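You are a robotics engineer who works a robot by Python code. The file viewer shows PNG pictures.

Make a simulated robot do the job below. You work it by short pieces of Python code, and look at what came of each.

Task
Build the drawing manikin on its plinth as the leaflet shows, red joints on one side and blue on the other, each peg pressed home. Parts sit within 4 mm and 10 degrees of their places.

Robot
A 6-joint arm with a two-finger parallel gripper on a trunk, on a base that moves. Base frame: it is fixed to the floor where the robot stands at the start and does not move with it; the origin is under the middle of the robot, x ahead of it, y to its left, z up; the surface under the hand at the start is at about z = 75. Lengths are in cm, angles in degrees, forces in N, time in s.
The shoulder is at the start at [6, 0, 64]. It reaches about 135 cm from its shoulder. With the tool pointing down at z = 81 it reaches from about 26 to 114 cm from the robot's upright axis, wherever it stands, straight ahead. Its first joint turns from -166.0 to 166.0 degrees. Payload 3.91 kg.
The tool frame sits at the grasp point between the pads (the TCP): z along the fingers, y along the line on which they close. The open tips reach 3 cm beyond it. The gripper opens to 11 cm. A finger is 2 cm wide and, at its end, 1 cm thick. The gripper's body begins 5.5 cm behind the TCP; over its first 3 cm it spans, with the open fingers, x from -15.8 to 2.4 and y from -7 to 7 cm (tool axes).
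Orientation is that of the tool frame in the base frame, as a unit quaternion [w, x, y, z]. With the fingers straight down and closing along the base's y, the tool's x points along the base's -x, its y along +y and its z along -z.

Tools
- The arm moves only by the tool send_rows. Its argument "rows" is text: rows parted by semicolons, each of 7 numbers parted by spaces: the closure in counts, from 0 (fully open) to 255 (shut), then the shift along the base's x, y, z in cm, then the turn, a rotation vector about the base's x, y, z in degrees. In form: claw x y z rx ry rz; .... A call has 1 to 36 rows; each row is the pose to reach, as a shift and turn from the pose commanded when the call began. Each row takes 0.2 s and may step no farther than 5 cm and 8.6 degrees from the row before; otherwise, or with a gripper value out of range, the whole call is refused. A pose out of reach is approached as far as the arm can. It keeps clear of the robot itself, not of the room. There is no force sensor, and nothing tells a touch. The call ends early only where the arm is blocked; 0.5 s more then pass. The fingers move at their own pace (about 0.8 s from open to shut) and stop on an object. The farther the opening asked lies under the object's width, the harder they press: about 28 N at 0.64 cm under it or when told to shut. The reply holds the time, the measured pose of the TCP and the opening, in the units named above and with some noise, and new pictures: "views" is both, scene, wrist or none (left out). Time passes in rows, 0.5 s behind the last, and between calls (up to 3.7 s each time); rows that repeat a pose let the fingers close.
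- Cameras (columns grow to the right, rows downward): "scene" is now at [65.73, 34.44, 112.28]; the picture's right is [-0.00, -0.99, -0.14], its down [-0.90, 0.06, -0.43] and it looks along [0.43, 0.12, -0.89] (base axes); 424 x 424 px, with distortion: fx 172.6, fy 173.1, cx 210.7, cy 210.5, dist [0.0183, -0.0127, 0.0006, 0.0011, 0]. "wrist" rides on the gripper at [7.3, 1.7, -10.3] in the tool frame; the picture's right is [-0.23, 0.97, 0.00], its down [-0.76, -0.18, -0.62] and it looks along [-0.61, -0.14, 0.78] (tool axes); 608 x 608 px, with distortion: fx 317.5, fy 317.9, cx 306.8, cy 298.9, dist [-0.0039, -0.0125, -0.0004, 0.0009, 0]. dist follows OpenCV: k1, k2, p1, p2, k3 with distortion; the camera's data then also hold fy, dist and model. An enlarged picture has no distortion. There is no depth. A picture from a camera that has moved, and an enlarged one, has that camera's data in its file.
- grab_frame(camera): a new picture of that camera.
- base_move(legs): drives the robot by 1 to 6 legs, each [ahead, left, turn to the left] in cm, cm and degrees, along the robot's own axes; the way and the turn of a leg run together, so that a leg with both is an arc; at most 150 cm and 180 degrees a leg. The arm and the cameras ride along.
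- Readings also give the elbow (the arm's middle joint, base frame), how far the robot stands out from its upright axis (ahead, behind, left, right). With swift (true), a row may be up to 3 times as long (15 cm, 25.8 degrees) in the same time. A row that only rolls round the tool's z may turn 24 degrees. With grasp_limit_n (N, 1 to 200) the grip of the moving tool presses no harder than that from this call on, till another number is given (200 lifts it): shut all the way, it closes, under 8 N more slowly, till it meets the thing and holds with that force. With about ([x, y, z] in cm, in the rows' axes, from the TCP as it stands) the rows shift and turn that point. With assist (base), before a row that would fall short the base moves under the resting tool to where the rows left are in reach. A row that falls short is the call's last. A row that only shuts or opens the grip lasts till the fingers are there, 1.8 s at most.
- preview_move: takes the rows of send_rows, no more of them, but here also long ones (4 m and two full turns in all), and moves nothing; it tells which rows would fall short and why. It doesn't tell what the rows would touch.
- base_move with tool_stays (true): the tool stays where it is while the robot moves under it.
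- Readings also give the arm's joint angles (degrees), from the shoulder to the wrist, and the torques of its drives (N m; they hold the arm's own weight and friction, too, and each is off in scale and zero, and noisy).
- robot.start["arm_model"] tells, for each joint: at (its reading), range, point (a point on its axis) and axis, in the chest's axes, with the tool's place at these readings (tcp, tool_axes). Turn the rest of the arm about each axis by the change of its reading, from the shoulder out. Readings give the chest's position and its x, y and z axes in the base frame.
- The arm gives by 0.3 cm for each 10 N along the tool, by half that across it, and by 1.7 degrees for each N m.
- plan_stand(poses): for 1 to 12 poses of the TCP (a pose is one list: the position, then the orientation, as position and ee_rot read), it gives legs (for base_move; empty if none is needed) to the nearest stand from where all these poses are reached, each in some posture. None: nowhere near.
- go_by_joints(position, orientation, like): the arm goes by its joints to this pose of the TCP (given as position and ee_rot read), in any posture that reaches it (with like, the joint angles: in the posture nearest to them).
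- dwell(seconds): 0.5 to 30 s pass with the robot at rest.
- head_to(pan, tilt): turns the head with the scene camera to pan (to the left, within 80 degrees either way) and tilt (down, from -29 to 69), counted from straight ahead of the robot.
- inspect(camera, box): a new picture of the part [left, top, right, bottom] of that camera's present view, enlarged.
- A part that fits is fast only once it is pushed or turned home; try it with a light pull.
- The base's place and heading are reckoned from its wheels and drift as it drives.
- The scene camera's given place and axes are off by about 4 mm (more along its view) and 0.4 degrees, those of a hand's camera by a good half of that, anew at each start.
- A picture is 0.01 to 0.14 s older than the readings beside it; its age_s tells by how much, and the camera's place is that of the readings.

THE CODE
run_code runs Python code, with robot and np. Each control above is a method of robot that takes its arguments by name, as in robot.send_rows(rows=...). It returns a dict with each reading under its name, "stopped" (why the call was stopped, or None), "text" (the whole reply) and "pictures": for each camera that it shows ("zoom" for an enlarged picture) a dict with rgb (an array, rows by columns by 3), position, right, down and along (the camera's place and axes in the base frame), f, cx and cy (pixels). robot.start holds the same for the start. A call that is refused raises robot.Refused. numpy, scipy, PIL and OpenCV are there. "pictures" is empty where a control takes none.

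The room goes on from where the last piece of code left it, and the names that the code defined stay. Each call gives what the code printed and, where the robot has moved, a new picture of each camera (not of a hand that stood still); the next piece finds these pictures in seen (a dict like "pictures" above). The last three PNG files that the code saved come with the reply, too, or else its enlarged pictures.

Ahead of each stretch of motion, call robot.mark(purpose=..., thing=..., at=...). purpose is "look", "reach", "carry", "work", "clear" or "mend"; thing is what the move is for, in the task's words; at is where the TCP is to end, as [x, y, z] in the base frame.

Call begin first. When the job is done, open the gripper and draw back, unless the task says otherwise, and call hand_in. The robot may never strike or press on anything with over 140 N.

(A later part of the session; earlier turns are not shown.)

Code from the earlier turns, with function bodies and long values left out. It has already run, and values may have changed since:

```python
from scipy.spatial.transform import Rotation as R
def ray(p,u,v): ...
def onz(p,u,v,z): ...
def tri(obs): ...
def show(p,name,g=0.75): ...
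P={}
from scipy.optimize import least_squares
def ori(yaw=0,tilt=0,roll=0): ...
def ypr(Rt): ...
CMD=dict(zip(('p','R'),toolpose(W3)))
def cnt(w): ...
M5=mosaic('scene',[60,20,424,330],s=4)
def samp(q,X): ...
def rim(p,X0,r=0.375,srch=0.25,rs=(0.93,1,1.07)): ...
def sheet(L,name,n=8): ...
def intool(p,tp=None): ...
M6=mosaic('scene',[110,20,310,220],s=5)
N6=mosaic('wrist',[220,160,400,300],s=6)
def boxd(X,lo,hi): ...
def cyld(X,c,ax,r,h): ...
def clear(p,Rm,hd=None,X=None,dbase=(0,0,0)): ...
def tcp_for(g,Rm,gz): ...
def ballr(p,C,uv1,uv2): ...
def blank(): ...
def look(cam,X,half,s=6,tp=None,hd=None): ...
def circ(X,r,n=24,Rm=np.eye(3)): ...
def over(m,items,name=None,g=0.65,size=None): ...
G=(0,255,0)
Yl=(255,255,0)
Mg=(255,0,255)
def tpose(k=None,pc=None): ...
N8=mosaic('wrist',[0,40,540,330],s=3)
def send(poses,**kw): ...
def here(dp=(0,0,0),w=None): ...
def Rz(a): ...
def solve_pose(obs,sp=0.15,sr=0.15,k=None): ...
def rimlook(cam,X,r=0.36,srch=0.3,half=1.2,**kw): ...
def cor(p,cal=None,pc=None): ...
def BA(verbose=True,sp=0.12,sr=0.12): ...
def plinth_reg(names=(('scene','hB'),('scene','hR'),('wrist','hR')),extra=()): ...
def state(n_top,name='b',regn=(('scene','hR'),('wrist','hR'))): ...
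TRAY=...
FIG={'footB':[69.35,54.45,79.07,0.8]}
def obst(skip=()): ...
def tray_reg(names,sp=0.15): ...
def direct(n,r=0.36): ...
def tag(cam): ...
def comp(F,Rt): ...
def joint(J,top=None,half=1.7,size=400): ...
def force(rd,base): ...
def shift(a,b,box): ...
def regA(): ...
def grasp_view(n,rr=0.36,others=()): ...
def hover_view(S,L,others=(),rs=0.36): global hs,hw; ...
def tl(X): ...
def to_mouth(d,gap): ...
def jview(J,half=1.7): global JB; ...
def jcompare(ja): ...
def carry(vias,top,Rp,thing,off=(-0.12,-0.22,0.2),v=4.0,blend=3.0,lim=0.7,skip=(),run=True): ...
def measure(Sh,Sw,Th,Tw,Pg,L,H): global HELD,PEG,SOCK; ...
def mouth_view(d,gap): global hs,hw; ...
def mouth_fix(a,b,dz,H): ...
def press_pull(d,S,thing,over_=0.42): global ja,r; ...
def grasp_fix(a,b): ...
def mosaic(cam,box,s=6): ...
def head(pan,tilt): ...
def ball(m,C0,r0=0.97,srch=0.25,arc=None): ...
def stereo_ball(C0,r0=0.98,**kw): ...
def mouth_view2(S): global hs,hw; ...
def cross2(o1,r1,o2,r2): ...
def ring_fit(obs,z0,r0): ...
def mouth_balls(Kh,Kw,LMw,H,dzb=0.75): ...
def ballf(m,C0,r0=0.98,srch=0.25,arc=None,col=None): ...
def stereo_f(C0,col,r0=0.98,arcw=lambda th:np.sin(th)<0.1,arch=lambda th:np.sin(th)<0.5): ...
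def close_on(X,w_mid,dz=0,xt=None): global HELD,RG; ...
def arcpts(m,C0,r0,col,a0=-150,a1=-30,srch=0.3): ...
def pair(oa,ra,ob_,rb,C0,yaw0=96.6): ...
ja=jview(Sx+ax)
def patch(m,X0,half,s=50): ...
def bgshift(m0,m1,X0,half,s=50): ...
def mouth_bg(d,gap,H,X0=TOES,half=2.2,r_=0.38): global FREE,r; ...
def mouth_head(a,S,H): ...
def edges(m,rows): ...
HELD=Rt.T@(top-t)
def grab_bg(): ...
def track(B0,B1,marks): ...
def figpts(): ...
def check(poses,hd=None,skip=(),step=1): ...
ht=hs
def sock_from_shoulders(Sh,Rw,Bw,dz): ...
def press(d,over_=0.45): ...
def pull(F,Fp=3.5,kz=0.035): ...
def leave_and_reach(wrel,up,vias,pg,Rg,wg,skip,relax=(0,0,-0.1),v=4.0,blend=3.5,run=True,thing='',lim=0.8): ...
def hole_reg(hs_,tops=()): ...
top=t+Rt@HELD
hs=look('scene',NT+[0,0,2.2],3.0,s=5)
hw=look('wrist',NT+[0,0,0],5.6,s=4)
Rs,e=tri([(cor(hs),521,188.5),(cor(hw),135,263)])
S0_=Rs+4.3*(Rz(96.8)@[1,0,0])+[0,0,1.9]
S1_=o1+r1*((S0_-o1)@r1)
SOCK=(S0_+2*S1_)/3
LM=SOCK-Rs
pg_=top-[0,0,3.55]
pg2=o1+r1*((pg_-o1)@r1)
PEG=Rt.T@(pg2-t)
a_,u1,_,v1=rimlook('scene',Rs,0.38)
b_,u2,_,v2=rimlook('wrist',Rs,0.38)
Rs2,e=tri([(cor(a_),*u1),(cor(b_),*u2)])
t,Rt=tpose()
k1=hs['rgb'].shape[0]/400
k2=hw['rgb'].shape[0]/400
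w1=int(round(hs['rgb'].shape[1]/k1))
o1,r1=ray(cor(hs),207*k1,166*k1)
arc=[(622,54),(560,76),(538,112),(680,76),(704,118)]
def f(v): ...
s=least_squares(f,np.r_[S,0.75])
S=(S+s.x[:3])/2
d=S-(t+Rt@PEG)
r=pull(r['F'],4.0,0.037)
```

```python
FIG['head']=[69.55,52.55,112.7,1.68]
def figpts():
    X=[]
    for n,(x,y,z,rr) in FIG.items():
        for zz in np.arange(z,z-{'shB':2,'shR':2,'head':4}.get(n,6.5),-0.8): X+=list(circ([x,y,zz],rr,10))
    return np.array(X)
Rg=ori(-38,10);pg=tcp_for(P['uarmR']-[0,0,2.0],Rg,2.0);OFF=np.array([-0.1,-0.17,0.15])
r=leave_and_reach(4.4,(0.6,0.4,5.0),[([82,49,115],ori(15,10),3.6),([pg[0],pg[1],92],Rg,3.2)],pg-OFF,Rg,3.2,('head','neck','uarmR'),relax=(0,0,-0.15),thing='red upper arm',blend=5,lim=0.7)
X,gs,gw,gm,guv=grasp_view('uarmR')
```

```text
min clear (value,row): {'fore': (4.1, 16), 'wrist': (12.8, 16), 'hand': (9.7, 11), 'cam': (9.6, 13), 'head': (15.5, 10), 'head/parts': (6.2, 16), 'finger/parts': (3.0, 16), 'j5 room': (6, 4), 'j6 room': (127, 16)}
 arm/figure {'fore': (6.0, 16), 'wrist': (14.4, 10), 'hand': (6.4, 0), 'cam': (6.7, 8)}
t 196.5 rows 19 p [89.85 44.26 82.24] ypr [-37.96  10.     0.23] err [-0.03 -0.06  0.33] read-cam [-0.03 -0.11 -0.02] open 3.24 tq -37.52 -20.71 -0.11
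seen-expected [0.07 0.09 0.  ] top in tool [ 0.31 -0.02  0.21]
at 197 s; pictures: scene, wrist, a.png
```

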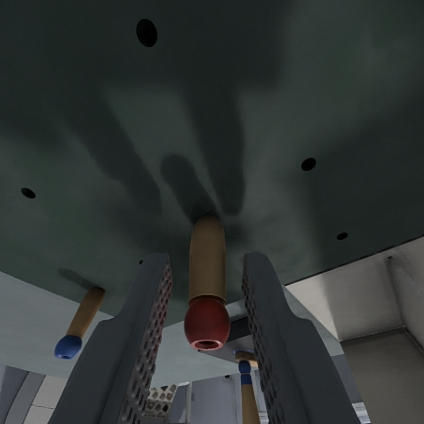

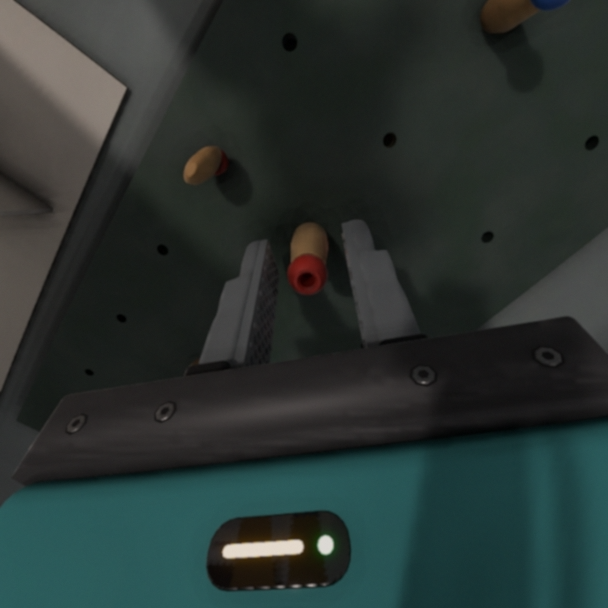

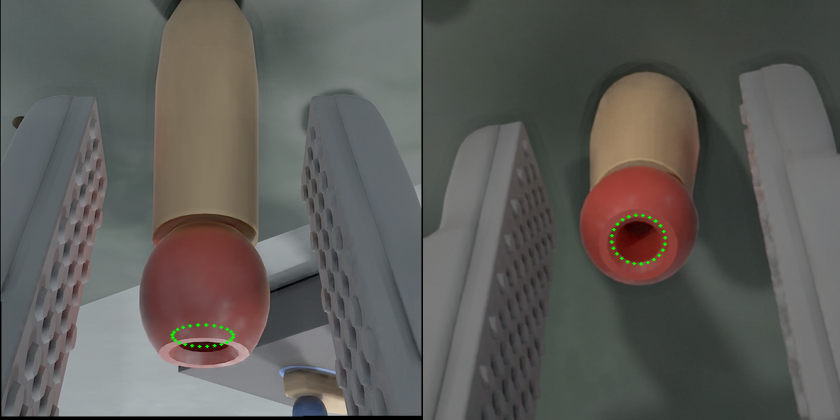

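```python
X=grasp_fix((204,353),(638,241))
r=close_on(X,2.3,0);TRAY.pop('uarmR')
SHR=np.array([70.05,48.3,105.85]);SHB=np.array([69.03,56.85,105.85])
Rp=ori(-42,10)
r=carry([(CMD['p']+[0,0,14],None),(np.array([84,46,116.]),Rp),(('rel',[3.0,-0.8,1.4]),Rp)],SHR+[0,0,5.85+2.4],Rp,'red upper arm',off=(-0.05,-0.15,0.15),blend=6)
FREE=r
top=hover_view(SHR,6.85)
ht=look('scene',top,1.2,s=6);over(ht,[(circ(top,0.36),G)],'c')
```

```text
top in tool [ 0.38 -0.03  0.07] [0.02, 0.02]
t 198.2 rows 2 p [89.78 44.24 82.2 ] ypr [-37.98  10.05   0.11] err [-0.08 -0.06  0.29] read-cam [-0.02 -0.11 -0.01] open 1.56 tq -36.91 -20.57 -0.13
min clear (value,row): {'fore': (5.3, 0), 'wrist': (12.9, 0), 'hand': (9.8, 4), 'cam': (9.8, 1), 'head': (14.2, 14), 'head/parts': (7.2, 0), 'finger/parts': (0.7, 14), 'j5 room': (10, 10), 'j6 room': (112, 14)}
 arm/figure {'fore': (6.7, 0), 'wrist': (15.4, 0), 'hand': (7.2, 14), 'cam': (10.2, 6)}
Traceback (most recent call last):
  File "code107", line 6, in <module>
    r=carry([(CMD['p']+[0,0,14],None),(np.array([84,46,116.]),Rp),(('rel',[3.0,-0.8,1.4]),Rp)],SHR+[0,0,5.85+2.4],Rp,'red upper arm',off=(-0.05,-0.15,0.15),blend=6)
  File "code56", line 8, in carry
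    assert ok,'not run'
           ^^
AssertionError: not run
at 198 s; pictures: scene, wrist
```

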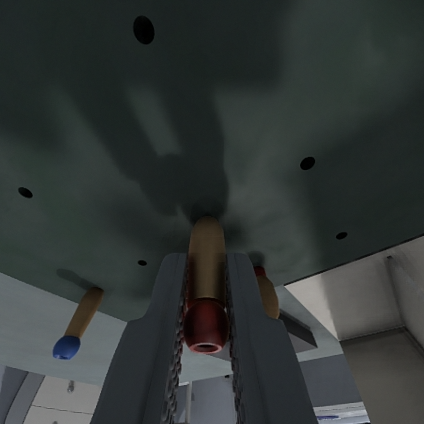

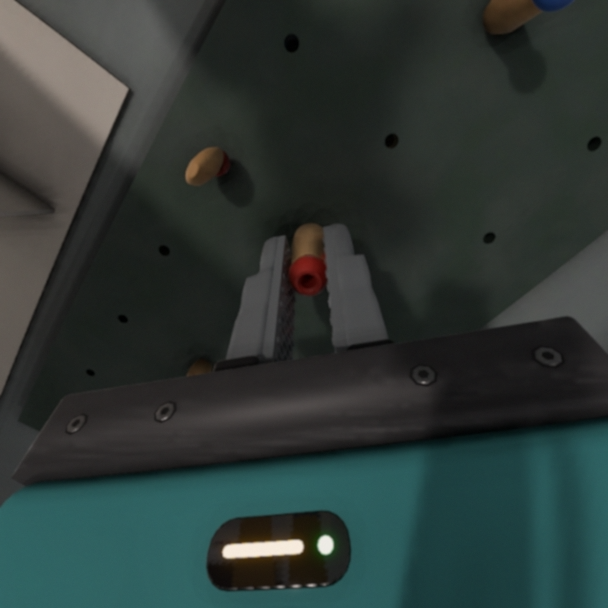

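```python
Rp=ori(-62,10)
r=carry([(CMD['p']+[0,0,14],None),(np.array([84,46,116.]),Rp),(('rel',[3.0,-1.0,1.4]),Rp)],SHR+[0,0,5.85+2.4],Rp,'red upper arm',off=(-0.05,-0.15,0.15),blend=6)
FREE=r
top=hover_view(SHR,6.85)
ht=look('scene',top,1.2,s=6);over(ht,[(circ(top,0.36),G)],'c')
```

```text
min clear (value,row): {'fore': (5.3, 0), 'wrist': (12.9, 0), 'hand': (9.6, 4), 'cam': (9.8, 1), 'head': (14.2, 14), 'head/parts': (7.2, 0), 'finger/parts': (1.2, 14), 'j5 room': (13, 10), 'j6 room': (92, 14)}
 arm/figure {'fore': (6.7, 0), 'wrist': (15.4, 0), 'hand': (7.4, 14), 'cam': (10.4, 14)}
t 201.7 rows 15 p [ 70.44  48.06 114.19] ypr [-61.99   9.71   0.09] err [ 0.16 -0.05  0.24] read-cam [-0.18 -0.09  0.12] open 1.56 tq -16.41 -21.16 -0.04
at 202 s; pictures: scene, wrist, a.png, b.png, c.png
```

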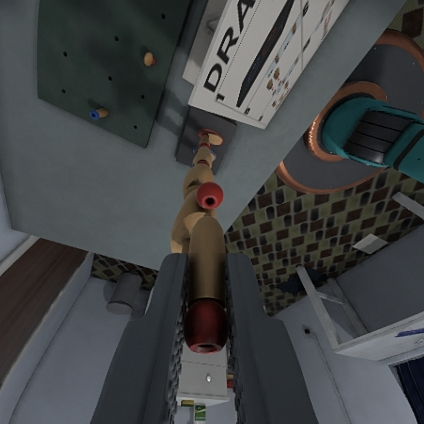

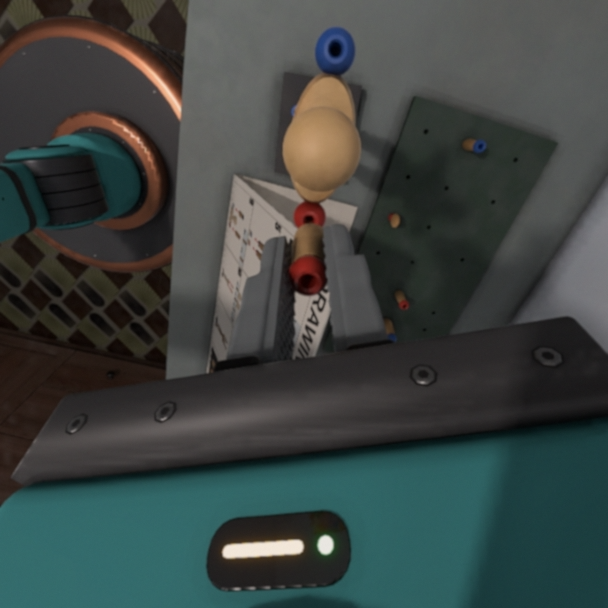

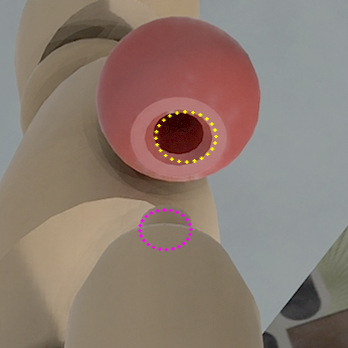

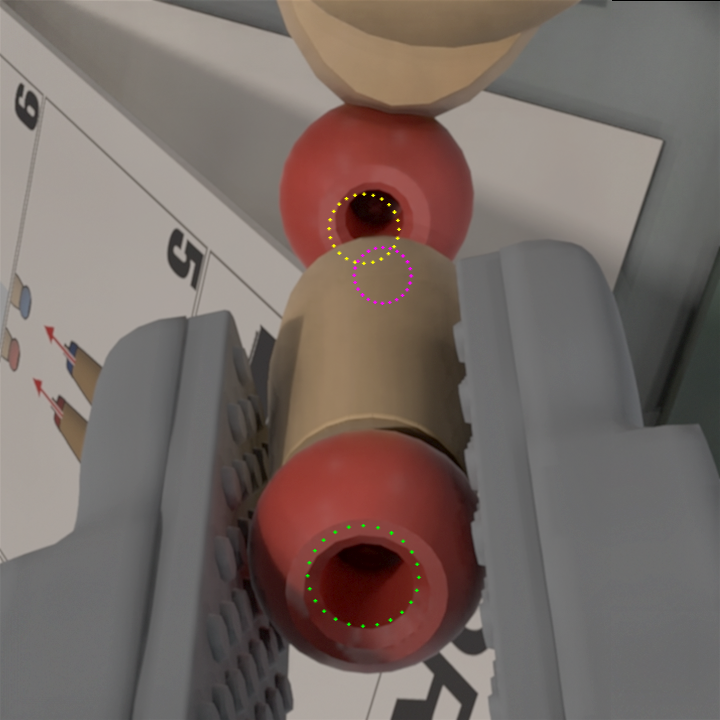

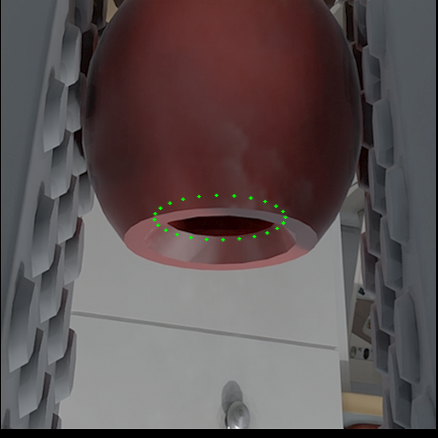

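```python
d=measure((178,139),(373,218),(221,239),(366,590),(168,230),6.6,5.84)
K0=stereo_f(SOCK-[0,0,.8],0,r0=1.01,arcw=lambda th:(np.sin(th)<0.3)&(np.abs(np.cos(th))>0.5),arch=lambda th:np.sin(th)<0.3);LM=SOCK-K0;print(LM)
r=to_mouth(d,1.3);FREE=r
K1=stereo_f(K0,0,r0=1.01,arcw=lambda th:(np.sin(th)<0.1)&(np.abs(np.cos(th))>0.5),arch=lambda th:np.sin(th)<0.3);S=K1+LM;t,Rt=tpose();d=S-(t+Rt@PEG);d[2]=S[2]+5.84-(t+Rt@HELD)[2];print('d',d);mouth_view2(S)
```

```text
socket [ 70.11  48.41 105.79] [0.01, 0.01] top [ 70.28  48.36 114.3 ] [0.01, 0.01] held [ 0.35  0.   -0.05] lean [ 0.01 -0.04 -6.6 ] d [-0.15  0.08 -2.67]
ball [ 70.12  48.39 104.88] [0.01, 0.01] 71 46
[-0.01  0.02  0.91]
t 202.8 rows 3 p [ 70.12  48.24 112.64] ypr [-61.92   9.85   0.11] err [-0.01  0.05  0.06] read-cam [-0.14 -0.15  0.09] open 1.56 tq -15.66 -21.38 -0.08
ball [ 70.04  48.49 104.75] [0.01, 0.01] 71 38
d [ 0.1  -0.02 -1.24]
at 203 s; pictures: scene, wrist, a.png
```

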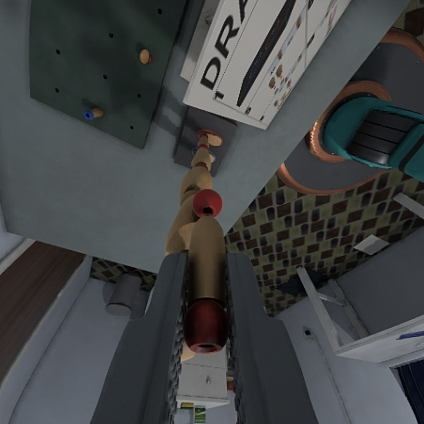

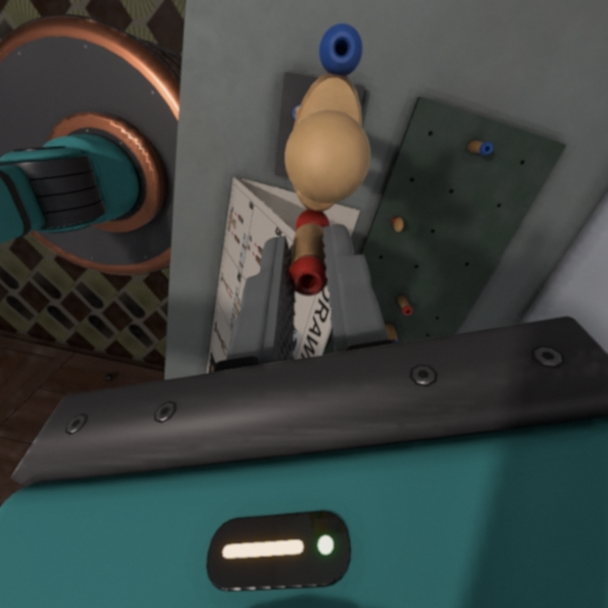

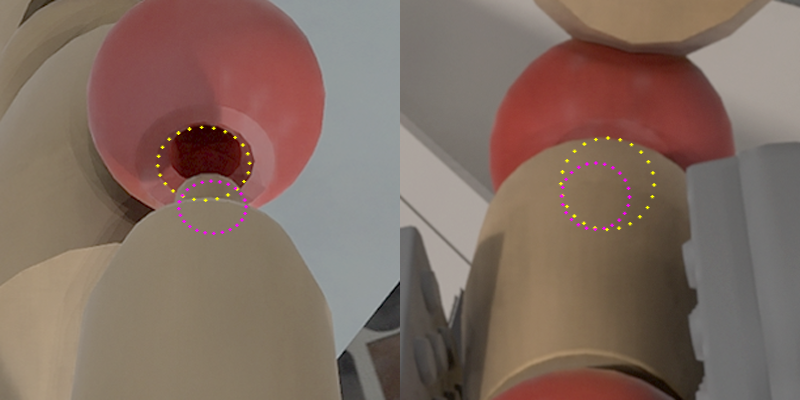

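```python
def soft_press_pull(d,S,thing,over_=0.3,Fmin=8.5):
    global r,ja
    robot.mark(purpose='work',thing=thing,at=[float(x) for x in tpose()[0]+d])
    z0=r['p'][2];r=press(d,over_)
    if r['F'][2]<Fmin and z0-r['p'][2]>-d[2]-0.35:
        k=comp([0,0,1],CMD['R']);k=k/k[2];r=send([here(-k*(10.5-r['F'][2])*0.035)]);r['F']=force(r,FREE);print('press force',r['F'])
    ja=jview(S);print('went down',round(z0-r['p'][2],2),'of',round(-d[2],2))
    if 7.5<r['F'][2]<22 and z0-r['p'][2]>-d[2]-0.35: r=pull(r['F'],3.5,0.037);jcompare(ja)
    else: show(ja,'a',.55);print('NO PULL')
soft_press_pull(np.array([0.085,-0.03,-1.26]),S,'red upper arm')
```

```text
t 204.2 rows 6 p [ 70.19  48.03 111.5 ] ypr [-62.    10.04   0.28] err [-0.02 -0.15  0.47] read-cam [-0.18 -0.05 -0.04] open 1.56 tq -10.84 -16.58 -0.12
press force [-0.   0.   9.1]
went down 1.14 of 1.26
t 205.1 rows 2 p [ 70.    48.16 111.63] ypr [-61.98   9.66   0.02] err [-0.23  0.01  0.14] read-cam [ 0.07 -0.16 -0.02] open 1.56 tq -17.69 -23.21 0.0
pull force [ 0.2  0.2 -3.6]
at 205 s; pictures: scene, wrist, a.png
```

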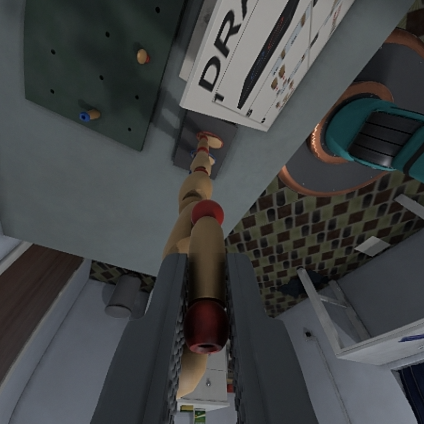

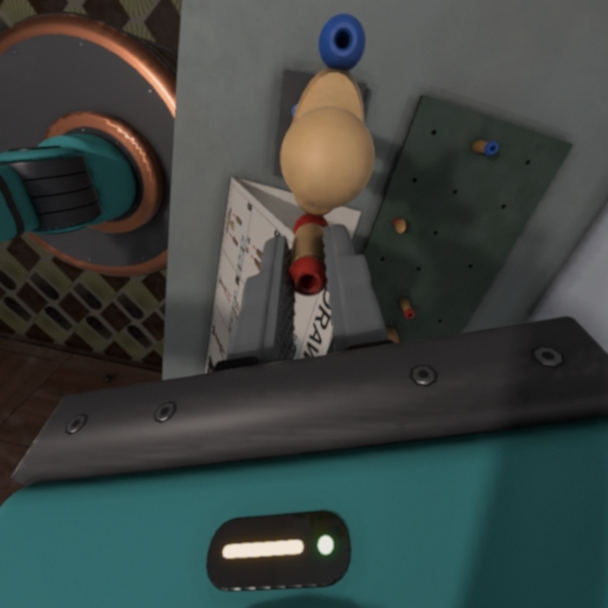

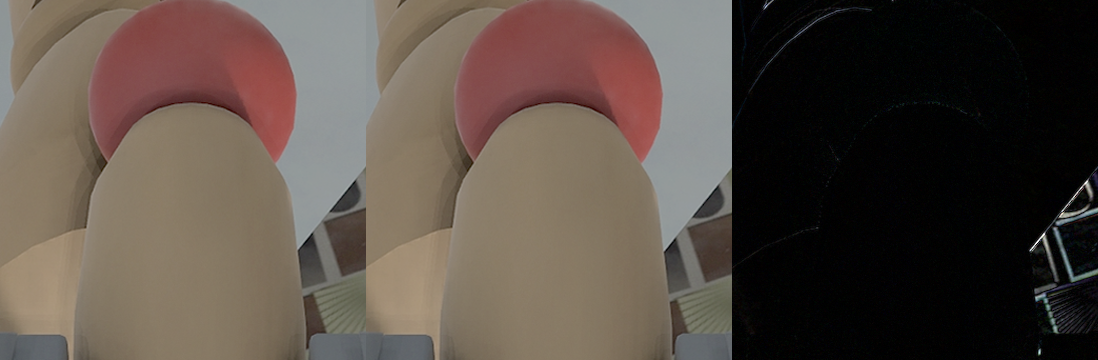

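```python
FIG['uarmR']=[70.07,48.33,111.65,0.95]
Rg=ori(5,10);pg=tcp_for(P['uarmB']-[0,0,2.0],Rg,2.0);OFF=np.array([-0.12,-0.25,0.2])
r=leave_and_reach(2.7,(0.6,-0.6,5.0),[([83,42,115],ori(-35,10),3.2),([pg[0],pg[1],92],Rg,3.2)],pg-OFF,Rg,3.2,('uarmR','shR','uarmB'),relax=(0,0,-0.12),thing='blue upper arm',blend=5,lim=0.7)
X,gs,gw,gm,guv=grasp_view('uarmB')
```

```text
min clear (value,row): {'fore': (4.4, 16), 'wrist': (13.7, 16), 'hand': (11.9, 10), 'cam': (6.2, 13), 'head': (13.3, 0), 'head/parts': (7.4, 16), 'finger/parts': (1.4, 0), 'j5 room': (10, 4), 'j6 room': (92, 0)}
 arm/figure {'fore': (14.9, 16), 'wrist': (16.0, 0), 'hand': (6.5, 0), 'cam': (9.5, 0)}
t 209.4 rows 19 p [90.04 26.58 82.04] ypr [5.25 9.87 0.35] err [-0.03 -0.05  0.15] read-cam [-0.02 -0.2   0.01] open 3.19 tq -37.89 -20.61 -0.07
seen-expected [-0.01  0.21  0.  ] top in tool [0.46 0.02 0.  ]
at 209 s; pictures: scene, wrist, a.png
```

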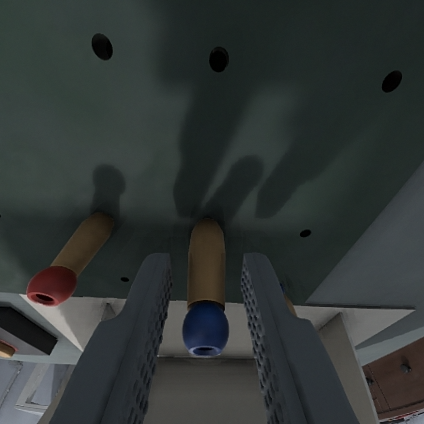

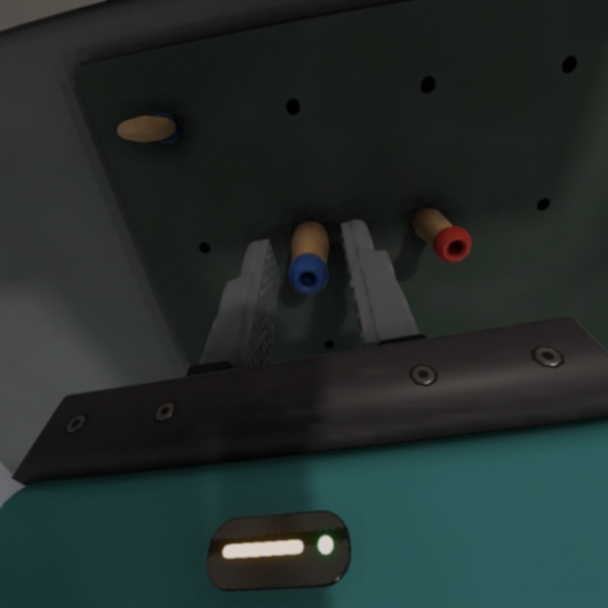

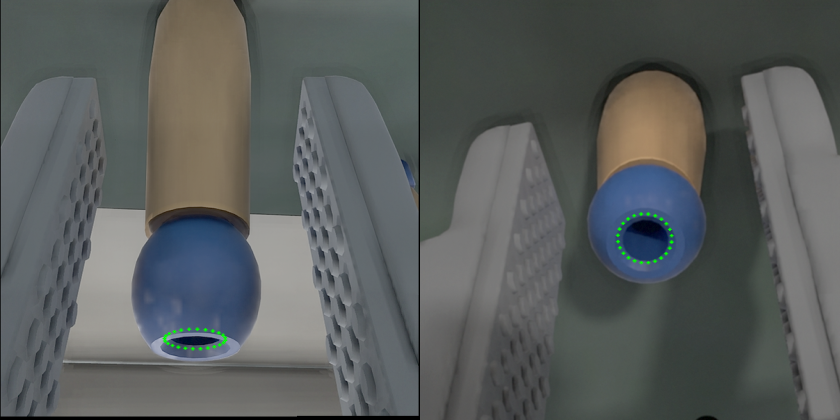

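```python
X=grasp_fix((195,346),(645,239))
r=close_on(X,2.3,0);TRAY.pop('uarmB')
Rp=ori(72,10)
r=carry([(CMD['p']+[0,0,14],None),(np.array([83,53,114.5]),ori(55,10)),(('rel',[3.5,1.6,1.4]),Rp)],SHB+[0,0,5.85+2.4],Rp,'blue upper arm',off=(-0.05,-0.15,0.15),blend=7)
FREE=r
top=hover_view(SHB,6.85)
ht=look('scene',top,1.2,s=6);over(ht,[(circ(top,0.36),G)],'c')
```

```text
top in tool [ 0.49  0.02 -0.05] [0.01, 0.01]
t 210.3 rows 2 p [89.9  26.47 82.02] ypr [5.26 9.98 0.32] err [-0.17 -0.18  0.14] read-cam [ 0.13 -0.04 -0.08] open 1.61 tq -37.87 -20.49 0.03
min clear (value,row): {'fore': (5.6, 0), 'wrist': (13.8, 0), 'hand': (11.7, 6), 'cam': (6.4, 1), 'head': (16.5, 7), 'head/parts': (8.9, 0), 'finger/parts': (1.2, 17), 'j5 room': (8, 13), 'j6 room': (132, 17)}
 arm/figure {'fore': (12.6, 8), 'wrist': (16.5, 9), 'hand': (7.2, 17), 'cam': (10.5, 9)}
t 214.3 rows 18 p [ 69.21  57.25 114.05] ypr [72.04  9.69  0.06] err [-0.01 -0.2   0.23] read-cam [-0.11 -0.15 -0.03] open 1.61 tq -20.17 -21.07 0.05
at 214 s; pictures: scene, wrist, a.png, b.png, c.png
```

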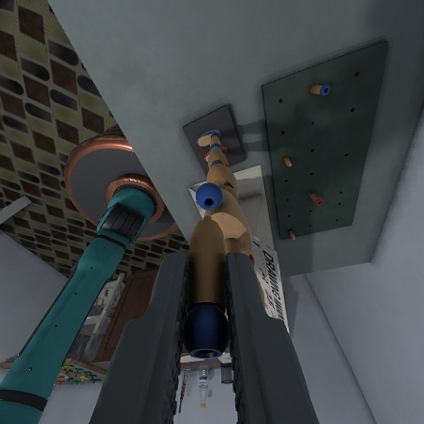

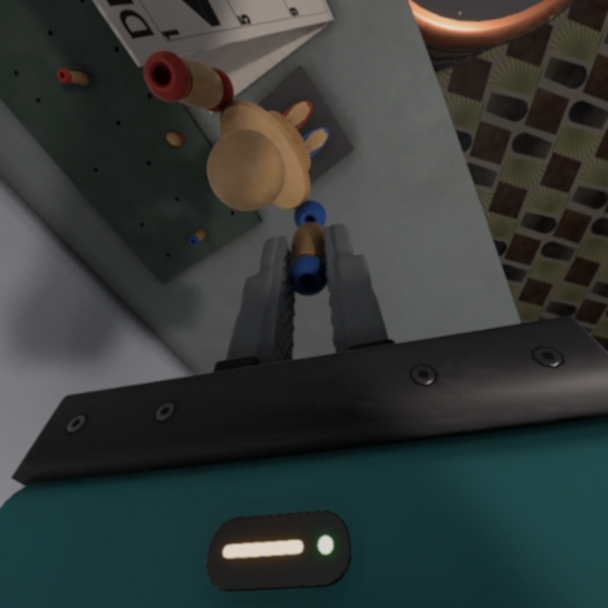

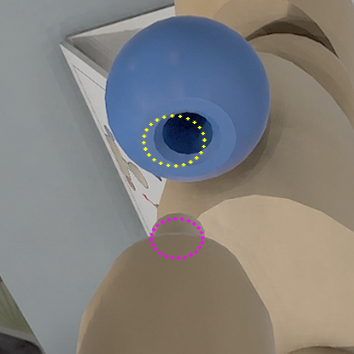

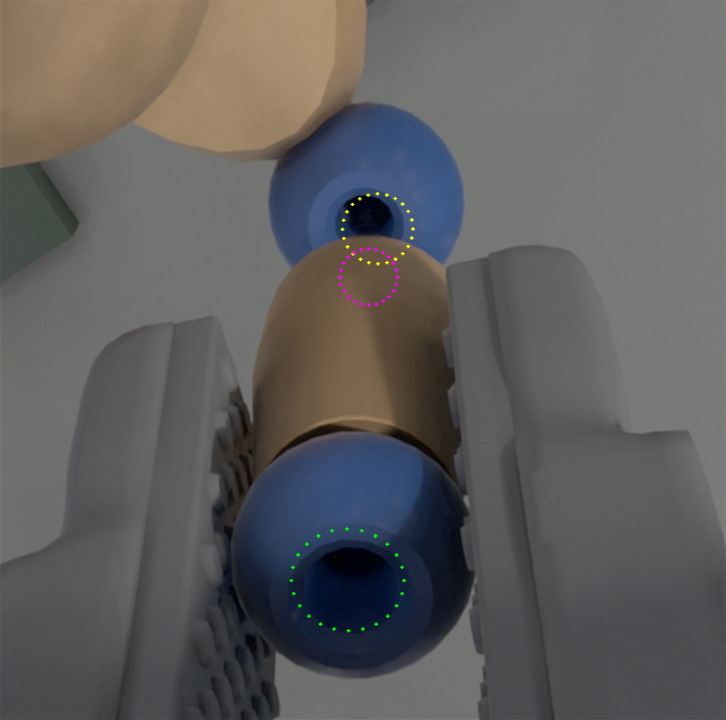

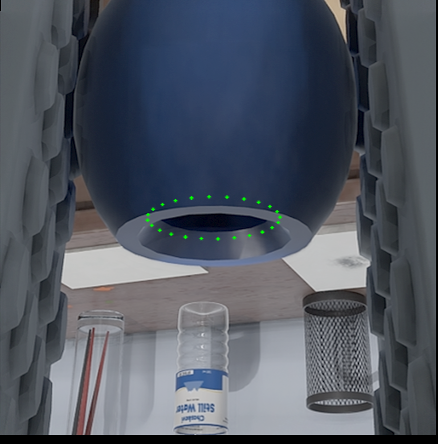

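```python
d=measure((187,139.5),(364,223),(213,237),(350,594),(179,238),6.6,5.84)
aw=lambda th:(np.sin(th)<0.05)&(np.cos(th)>-0.1)|((np.cos(th)<-0.9)&(np.sin(th)<0.1));ah=lambda th:np.sin(th)<0.3
K0=stereo_f(SOCK-[0,0,.88],2,r0=1.01,arcw=aw,arch=ah);LM=SOCK-K0;print(LM)
r=to_mouth(d,1.3);FREE=r
K1=stereo_f(K0,2,r0=1.01,arcw=aw,arch=ah);S=K1+LM;t,Rt=tpose();d=S-(t+Rt@PEG);d[2]=S[2]+5.84-(t+Rt@HELD)[2];print('d',d);mouth_view2(S)
```

```text
socket [ 69.15  56.75 105.74] [0.01, 0.01] top [ 69.08  56.85 114.28] [0.0, 0.0] held [ 0.45  0.   -0.16] lean [ 0.01 -0.03 -6.6 ] d [ 0.04 -0.1  -2.7 ]
ball [ 69.16  56.79 104.81] [0.02, 0.02] 54 35
[-0.01 -0.03  0.93]
t 215.4 rows 3 p [ 69.12  57.17 112.58] ypr [72.    9.93  0.3 ] err [-0.15 -0.18  0.16] read-cam [0.04 0.12 0.24] open 1.61 tq -21.36 -21.18 -0.02
ball [ 69.07  56.71 104.77] [0.02, 0.02] 59 32
d [ 0.08 -0.08 -1.27]
at 215 s; pictures: scene, wrist, a.png
```

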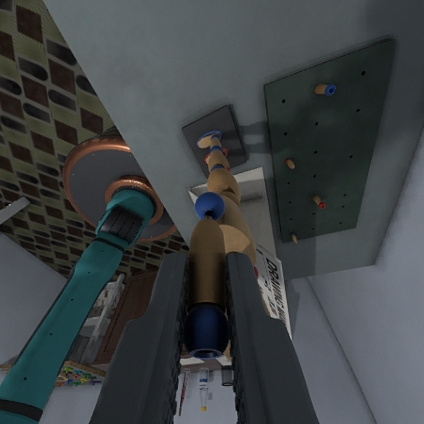

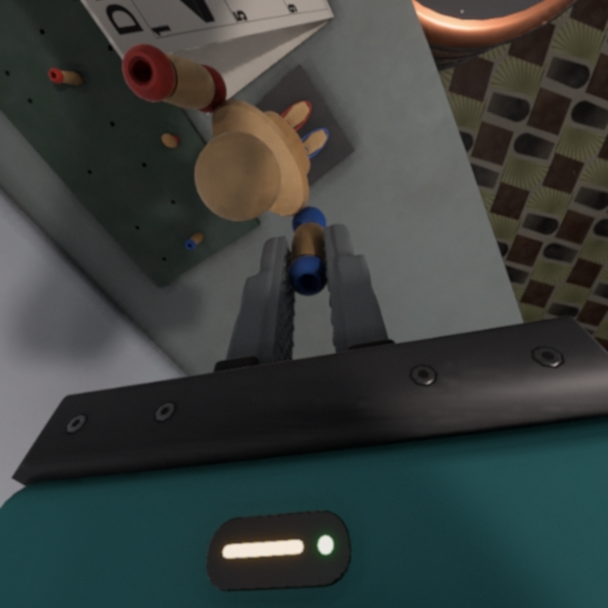

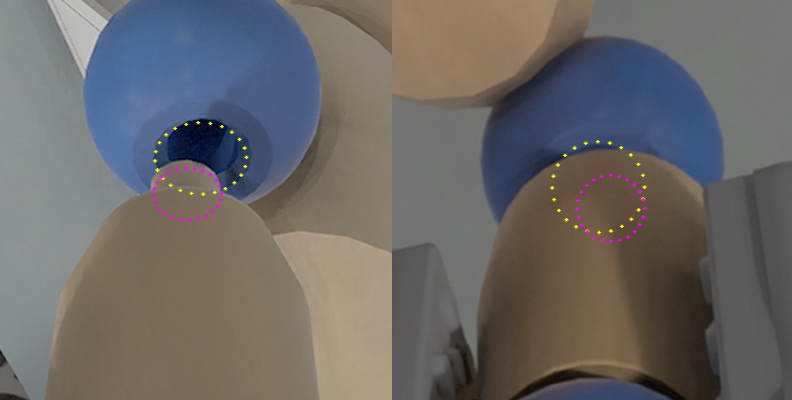

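```python
soft_press_pull(d+[0.01,0,0],S,'blue upper arm')
```

```text
t 216.7 rows 6 p [ 69.21  57.23 111.39] ypr [72.05  9.97  0.08] err [-0.14 -0.01  0.55] read-cam [ 0.07 -0.01 -0.05] open 1.61 tq -17.14 -16.62 -0.35
press force [-0.4  0.5  8.7]
went down 1.19 of 1.27
t 217.6 rows 2 p [ 69.34  57.26 111.29] ypr [72.03  9.87  0.13] err [-0.02 -0.02 -0.01] read-cam [-0.09 -0.06  0.1 ] open 1.61 tq -21.98 -21.68 0.03
pull force [ 0.2 -0.2 -1.1]
at 218 s; pictures: scene, wrist, a.png
```

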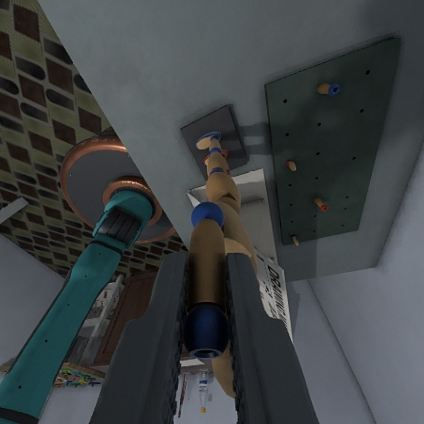

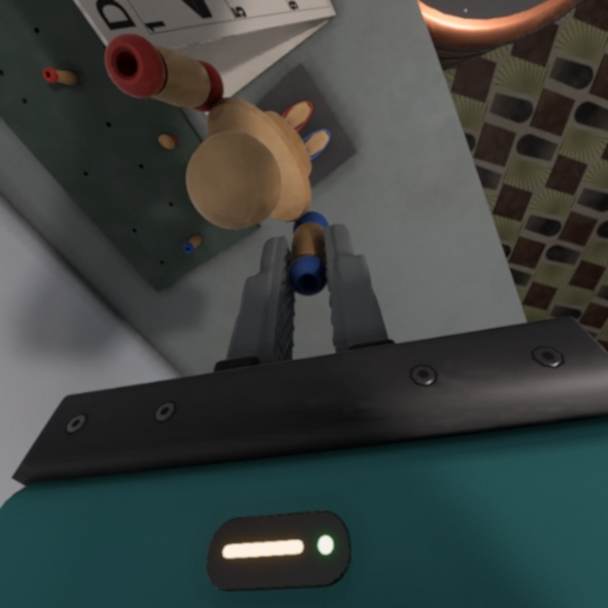

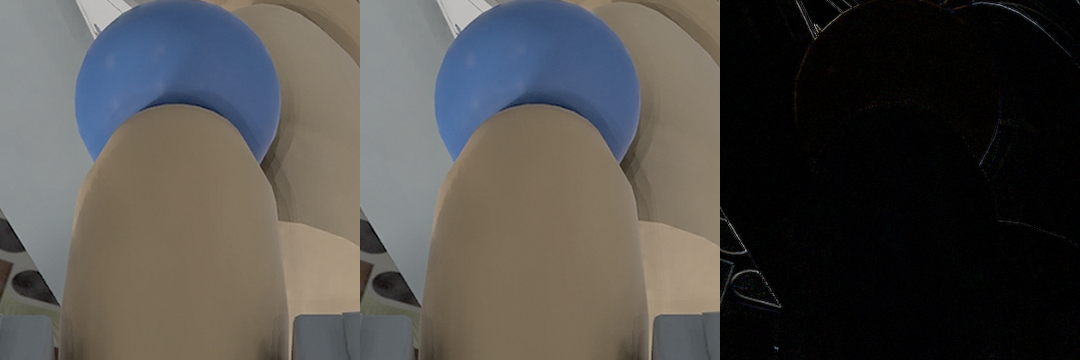

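```python
r=pull(r['F'],3.8,0.039);jcompare(ja)
FIG['uarmB']=[69.08,56.8,111.62,0.95]
Fp=figpts()
for yaw,tl in [(0,10),(-60,20),(-90,20),(-90,25),(-80,28),(-90,30),(90,30),(0,30)]:
    Rm=ori(yaw,tl);p=tcp_for(P['foreB']-[0,0,1.8],Rm,2.1)
    print(yaw,tl,'fig',clear(p,Rm,X=Fp),'leaf',clear(p,Rm)[0]['fore'])
for db in ((0,-15,0),(0,-22,0)):
  for yaw,tl in [(-60,10),(-80,12)]:
    Rm=ori(yaw,tl);p=tcp_for(P['foreB']-[0,0,1.8],Rm,2.1);print(db,yaw,tl,clear(p,Rm,X=Fp,dbase=np.array(db,float))[0]['fore'],clear(p,Rm,dbase=np.array(db,float))[0]['fore'])
```

```text
t 217.9 rows 1 p [ 69.34  57.27 111.3 ] ypr [72.04  9.84  0.12] err [-0.02 -0.02 -0.1 ] read-cam [-0.1  -0.07  0.09] open 1.61 tq -23.22 -23.79 0.13
pull force [ 0.4 -1.  -4.8]
0 10 fig ({'fore': -4.1, 'wrist': 15.9, 'hand': 15.5, 'cam': 9.2, 'head': 21.5}, [-21, 17, 0, 97, 4, 76, 19]) leaf 5.8
-60 20 fig ({'fore': -0.4, 'wrist': 15.3, 'hand': 11.8, 'cam': 15.2, 'head': 17.8}, [-16, 15, 0, 100, 20, 71, 68]) leaf 3.2
-90 20 fig ({'fore': -0.4, 'wrist': 11.6, 'hand': 10.3, 'cam': 16.6, 'head': 14.5}, [-16, 12, 0, 105, 22, 60, 95]) leaf 1.8
-90 25 fig ({'fore': 0.8, 'wrist': 12.0, 'hand': 10.3, 'cam': 16.2, 'head': 14.9}, [-14, 12, 0, 106, 29, 59, 90]) leaf 1.2
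-80 28 fig ({'fore': 1.7, 'wrist': 14.0, 'hand': 10.8, 'cam': 15.9, 'head': 16.2}, [-13, 13, 0, 105, 31, 64, 78]) leaf 1.6
-90 30 fig ({'fore': 2.1, 'wrist': 12.5, 'hand': 10.3, 'cam': 15.9, 'head': 15.1}, [-13, 12, 0, 107, 35, 59, 85]) leaf 0.7
90 30 fig ({'fore': -4.2, 'wrist': 16.7, 'hand': 12.1, 'cam': 12.1, 'head': 17.5}, [-30, 19, 0, 97, -26, 81, -52]) leaf 11.2
0 30 fig ({'fore': -3.0, 'wrist': 22.9, 'hand': 19.3, 'cam': 14.3, 'head': 24.2}, [-19, 24, 0, 89, 9, 95, 17]) leaf 5.1
(0, -15, 0) -60 10 1.0 3.0
(0, -15, 0) -80 12 1.4 2.5
(0, -22, 0) -60 10 2.6 2.7
(0, -22, 0) -80 12 2.9 2.3
at 218 s; pictures: scene, wrist, a.png
```

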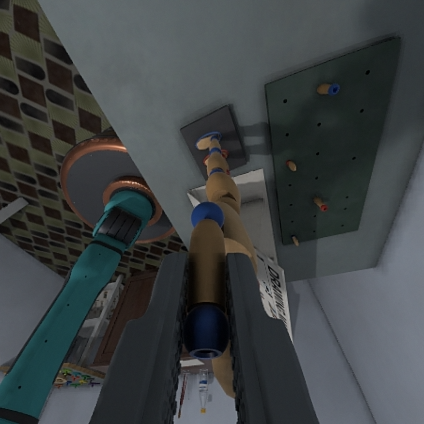

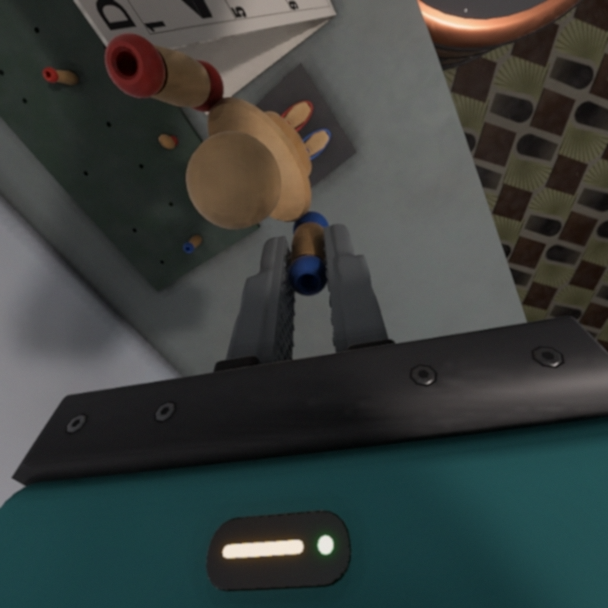

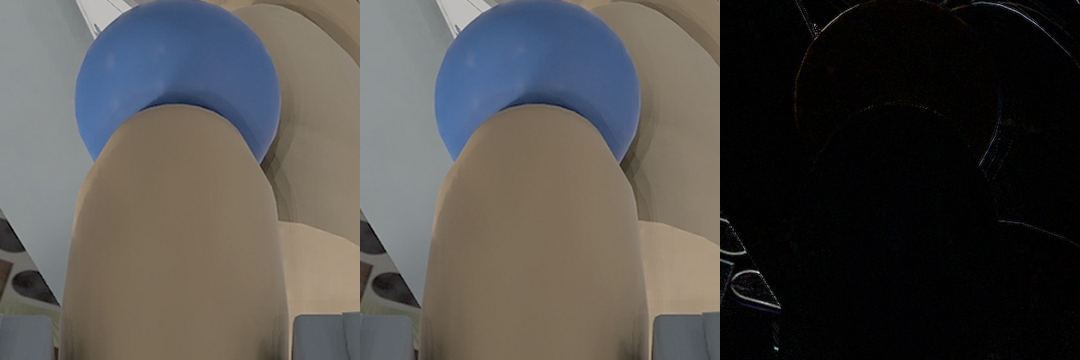

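```python
cM5,cM6,cN8,cN6=cor(M5),cor(M6),cor(N8),cor(N6)
print('hand tip',tri([(cM6,886,657),(cN8,492,775)]))
for z in (78.4,78.7,79.0): print(z,onz(cN8,545,712,z),onz(cN8,556,778,z),onz(cM6,797,590,z),onz(cM6,903,588,z))
Fp=figpts();FIG2=dict(FIG);
for db in ((0,0,0),(3,0,0),(3,-20,0)):
    db=np.array(db,float);print('base',db)
    for yaw,tl in ((0.5,0),(0.5,7),(0.5,10),(0.5,13)):
        Rm=ori(yaw,tl);o=[]
        for g in ([83.66,20.25,78.7],[83.47,44.33,78.7]):
            p=tcp_for(g,Rm,2.3);o+=[clear(p,Rm,dbase=db)[0]['fore']]
        o.append(clear(p,Rm,X=np.r_[Fp,Fp[Fp[:,2]>105]+[0,0,5]],dbase=db)[0]['fore'])
        Rm=ori(yaw+6.3,tl)
        for g in ([70.07,48.3,118.5+1.5],[69.08,56.8,118.5+1.5]): o.append(clear(tcp_for(g,Rm,2.3),Rm,dbase=db)[1][5])
        print('  tilt',tl,'leaflet B,R / figure R / j5 R,B',o)
blank()
```

```text
hand tip (array([83.45, 44.29, 79.85]), [0.01, 0.01])
78.4 [82.98 44.56 78.4 ] [84.02 44.38 78.4 ] [83.8  45.47 78.4 ] [83.84 43.73 78.4 ]
78.7 [82.93 44.72 78.7 ] [83.95 44.54 78.7 ] [83.95 45.58 78.7 ] [83.99 43.88 78.7 ]
79.0 [82.88 44.88 79.  ] [83.87 44.7  79.  ] [84.1  45.69 79.  ] [84.15 44.02 79.  ]
base [0. 0. 0.]
  tilt 0 leaflet B,R / figure R / j5 R,B [0.2, 0.1, 1.7, 106, 106]
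  tilt 7 leaflet B,R / figure R / j5 R,B [1.3, 1.2, 2.1, 113, 112]
  tilt 10 leaflet B,R / figure R / j5 R,B [1.6, 1.6, 2.3, 115, 115]
  tilt 13 leaflet B,R / figure R / j5 R,B [1.9, 1.9, 2.4, 118, 118]
base [3. 0. 0.]
  tilt 0 leaflet B,R / figure R / j5 R,B [0.3, 0.2, 1.8, 106, 106]
  tilt 7 leaflet B,R / figure R / j5 R,B [1.4, 1.3, 2.3, 113, 112]
  tilt 10 leaflet B,R / figure R / j5 R,B [1.8, 1.7, 2.4, 115, 115]
  tilt 13 leaflet B,R / figure R / j5 R,B [2.1, 2.0, 2.6, 118, 117]
base [  3. -20.   0.]
  tilt 0 leaflet B,R / figure R / j5 R,B [0.3, 0.4, 5.0, 106, 107]
  tilt 7 leaflet B,R / figure R / j5 R,B [1.4, 1.5, 6.2, 112, 113]
  tilt 10 leaflet B,R / figure R / j5 R,B [1.7, 1.9, 6.7, 115, 115]
  tilt 13 leaflet B,R / figure R / j5 R,B [2.1, 2.2, 7.2, 117, 118]
at 218 s; pictures: x.png
```

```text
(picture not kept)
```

```python
Rg=ori(-74,31);pg=tcp_for(P['foreB']-[0,0,1.6],Rg,1.9);OFF=np.array([-0.1,-0.12,0.2])
vias=[([80,58.5,117.5],ori(15,8),3.0),([pg[0],pg[1]-0.5,112],ori(-62,26),None),([pg[0],pg[1],97],Rg,3.0)]
def plan(wps,v=4.0,va=7.5,blend=3.0,nmin=2):
    K=[(CMD['p'],CMD['R'],CMD['w'])]
    for p,Rm,w in wps: K.append((K[-1][0] if p is None else np.array(p,float),K[-1][1] if Rm is None else Rm,K[-1][2] if w is None else w))
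    Ps=np.array([k[0] for k in K]);Ws=np.array([k[2] for k in K]);E=np.array([ypr(k[1]) for k in K]);E[:,0]=np.degrees(np.unwrap(np.radians(E[:,0])))
    L=np.maximum(np.maximum(np.linalg.norm(np.diff(Ps,axis=0),axis=1),np.linalg.norm(np.diff(E,axis=0),axis=1)*v/va),1e-3)
    S=np.r_[0,np.cumsum(L)];Y=np.c_[Ps,E,Ws]
    def at(s):
        f=lambda x:np.array([np.interp(x,S,Y[:,j]) for j in range(7)])
        for i in range(1,len(S)-1):
            b=min(blend,L[i-1]/2,L[i]/2)
            if abs(s-S[i])<b:
                t=(s-S[i]+b)/(2*b);return (1-t)**2*f(S[i]-b)+2*t*(1-t)*Y[i]+t*t*f(S[i]+b)
        return f(s)
    n=max(nmin,int(np.ceil(S[-1]/v))+(2 if S[-1]>v else 1))
    vel=np.minimum(1,np.minimum((np.arange(n)+1)/2.0,(n-np.arange(n))/2.0-0.15));s=np.cumsum(vel)/vel.sum()*S[-1]
    return [(y[:3],ori(*y[3:6]),y[6]) for y in map(at,s)]
def preview(poses):
    rows=['%d %.3f %.3f %.3f %.3f %.3f %.3f'%(cnt(w),*(p-CMD['p']),*np.degrees(R.from_matrix(Rm@CMD['R'].T).as_rotvec())) for p,Rm,w in poses]
    print(len(rows),robot.preview_move(rows='; '.join(rows))['text'])
rows=plan([(CMD['p']+[0.2,0.8,5.5],None,2.7)]+vias+[(pg-OFF,Rg,3.0)],blend=5,va=8.0)
check([(p+OFF,a,b) for p,a,b in rows],skip=('uarmB','shB','foreB'));preview(rows);blank()
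```

```text
min clear (value,row): {'fore': (1.8, 28), 'wrist': (12.8, 26), 'hand': (11.1, 23), 'cam': (18.0, 25), 'head': (14.6, 23), 'head/parts': (4.9, 28), 'finger/parts': (1.5, 0), 'j5 room': (3, 14), 'j6 room': (92, 23)}
 arm/figure {'fore': (2.4, 26), 'wrist': (15.5, 28), 'hand': (6.8, 0), 'cam': (10.0, 0)}
29 every row is in reach
at 218 s; pictures: scene, wrist, x.png
```

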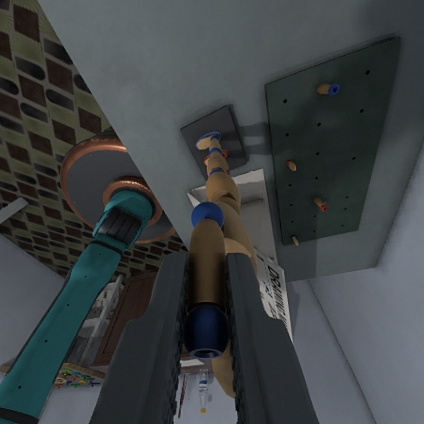

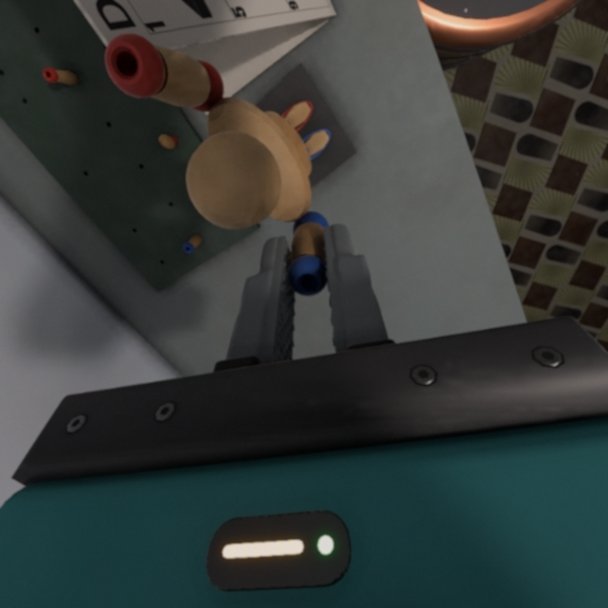

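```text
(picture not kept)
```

```python
r=leave_and_reach(2.7,(0.2,0.8,5.5),vias,pg-OFF,Rg,3.0,('uarmB','shB','foreB'),relax=(0,0,-0.12),thing='blue forearm',blend=5,lim=0.7)
X,gs,gw,gm,guv=grasp_view('foreB')
```

```text
min clear (value,row): {'fore': (1.7, 29), 'wrist': (12.9, 27), 'hand': (11.2, 24), 'cam': (18.1, 26), 'head': (14.8, 24), 'head/parts': (5.0, 29), 'finger/parts': (1.6, 0), 'j5 room': (3, 14), 'j6 room': (92, 24)}
 arm/figure {'fore': (2.3, 27), 'wrist': (15.6, 29), 'hand': (6.5, 0), 'cam': (9.6, 0)}
t 225.4 rows 32 p [89.67 55.45 80.75] ypr [-73.85  30.87   0.24] err [-0.14 -0.17  0.22] read-cam [-0.07  0.01  0.  ] open 2.99 tq -38.55 -20.01 0.12
seen-expected [-0.03 -0.03  0.  ] top in tool [0.83 0.01 0.55]
at 225 s; pictures: scene, wrist, a.png
```

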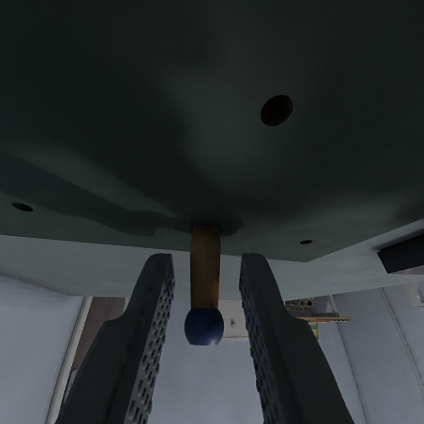

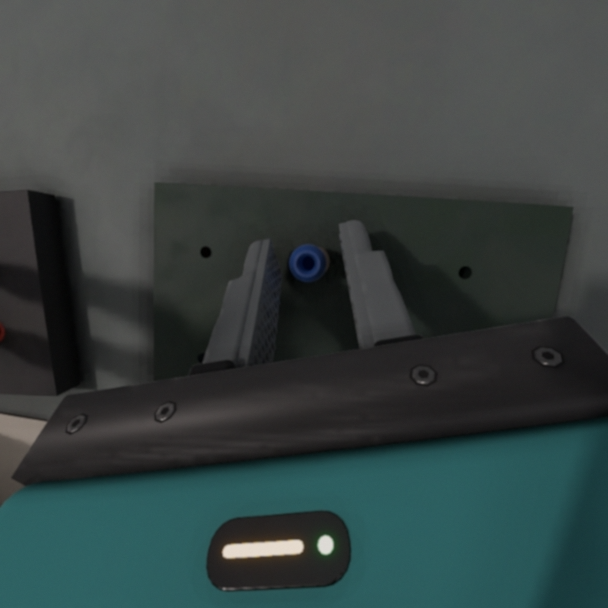

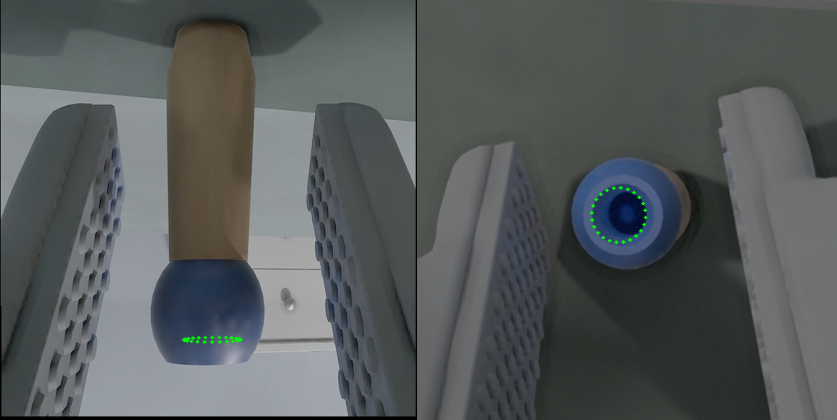

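```python
X=grasp_fix((207,363),(622,214))
r=close_on(X,2.1,0.05);TRAY.pop('foreB')
EB=np.array([69.1,56.8,111.58]);ER=np.array([70.07,48.33,111.6])
Rp=ori(-74,31)
r=carry([(CMD['p']+[0,0,22],None),(np.array([86,55.5,119.5]),None),(('rel',[4.0,0.5,1.2]),Rp)],EB+[1.3,0.37,4.42+2.2],Rp,'blue forearm',off=(-0.05,-0.15,0.15),blend=7)
FREE=r
t,Rt=tpose();top=t+Rt@HELD
it=[(circ(EB,0.38),Yl),(circ(ER,0.38),Yl),(circ(top,0.38),G),(circ(top-[0,0,5.18],0.27),Mg)]
hs=look('scene',EB+[0.6,0.2,0.8],2.0,s=6);hw=look('wrist',(EB+top)/2,2.4,s=6);ht=look('scene',top,1.2,s=6)
over(hs,it,'a',g=.55);over(hw,it,'b');over(ht,it,'c')
```

```text
top in tool [0.96 0.08 0.35] [0.01, 0.01]
t 226.4 rows 2 p [89.84 55.46 80.8 ] ypr [-73.95  30.89   0.05] err [-0.04 -0.18  0.22] read-cam [-0.21  0.06 -0.01] open 1.31 tq -38.69 -19.82 0.12
min clear (value,row): {'fore': (2.9, 0), 'wrist': (12.9, 1), 'hand': (11.3, 4), 'cam': (18.1, 1), 'head': (14.3, 6), 'head/parts': (5.0, 15), 'finger/parts': (3.2, 15), 'j5 room': (15, 11), 'j6 room': (77, 15)}
 arm/figure {'fore': (2.4, 0), 'wrist': (15.9, 0), 'hand': (8.8, 15), 'cam': (16.0, 0)}
t 230.1 rows 16 p [ 70.71  56.1  118.12] ypr [-74.04  30.91   0.08] err [-0.02 -0.26  0.22] read-cam [-0.09 -0.03  0.06] open 1.31 tq -18.64 -20.89 -0.16
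at 230 s; pictures: scene, wrist, a.png, b.png, c.png
```

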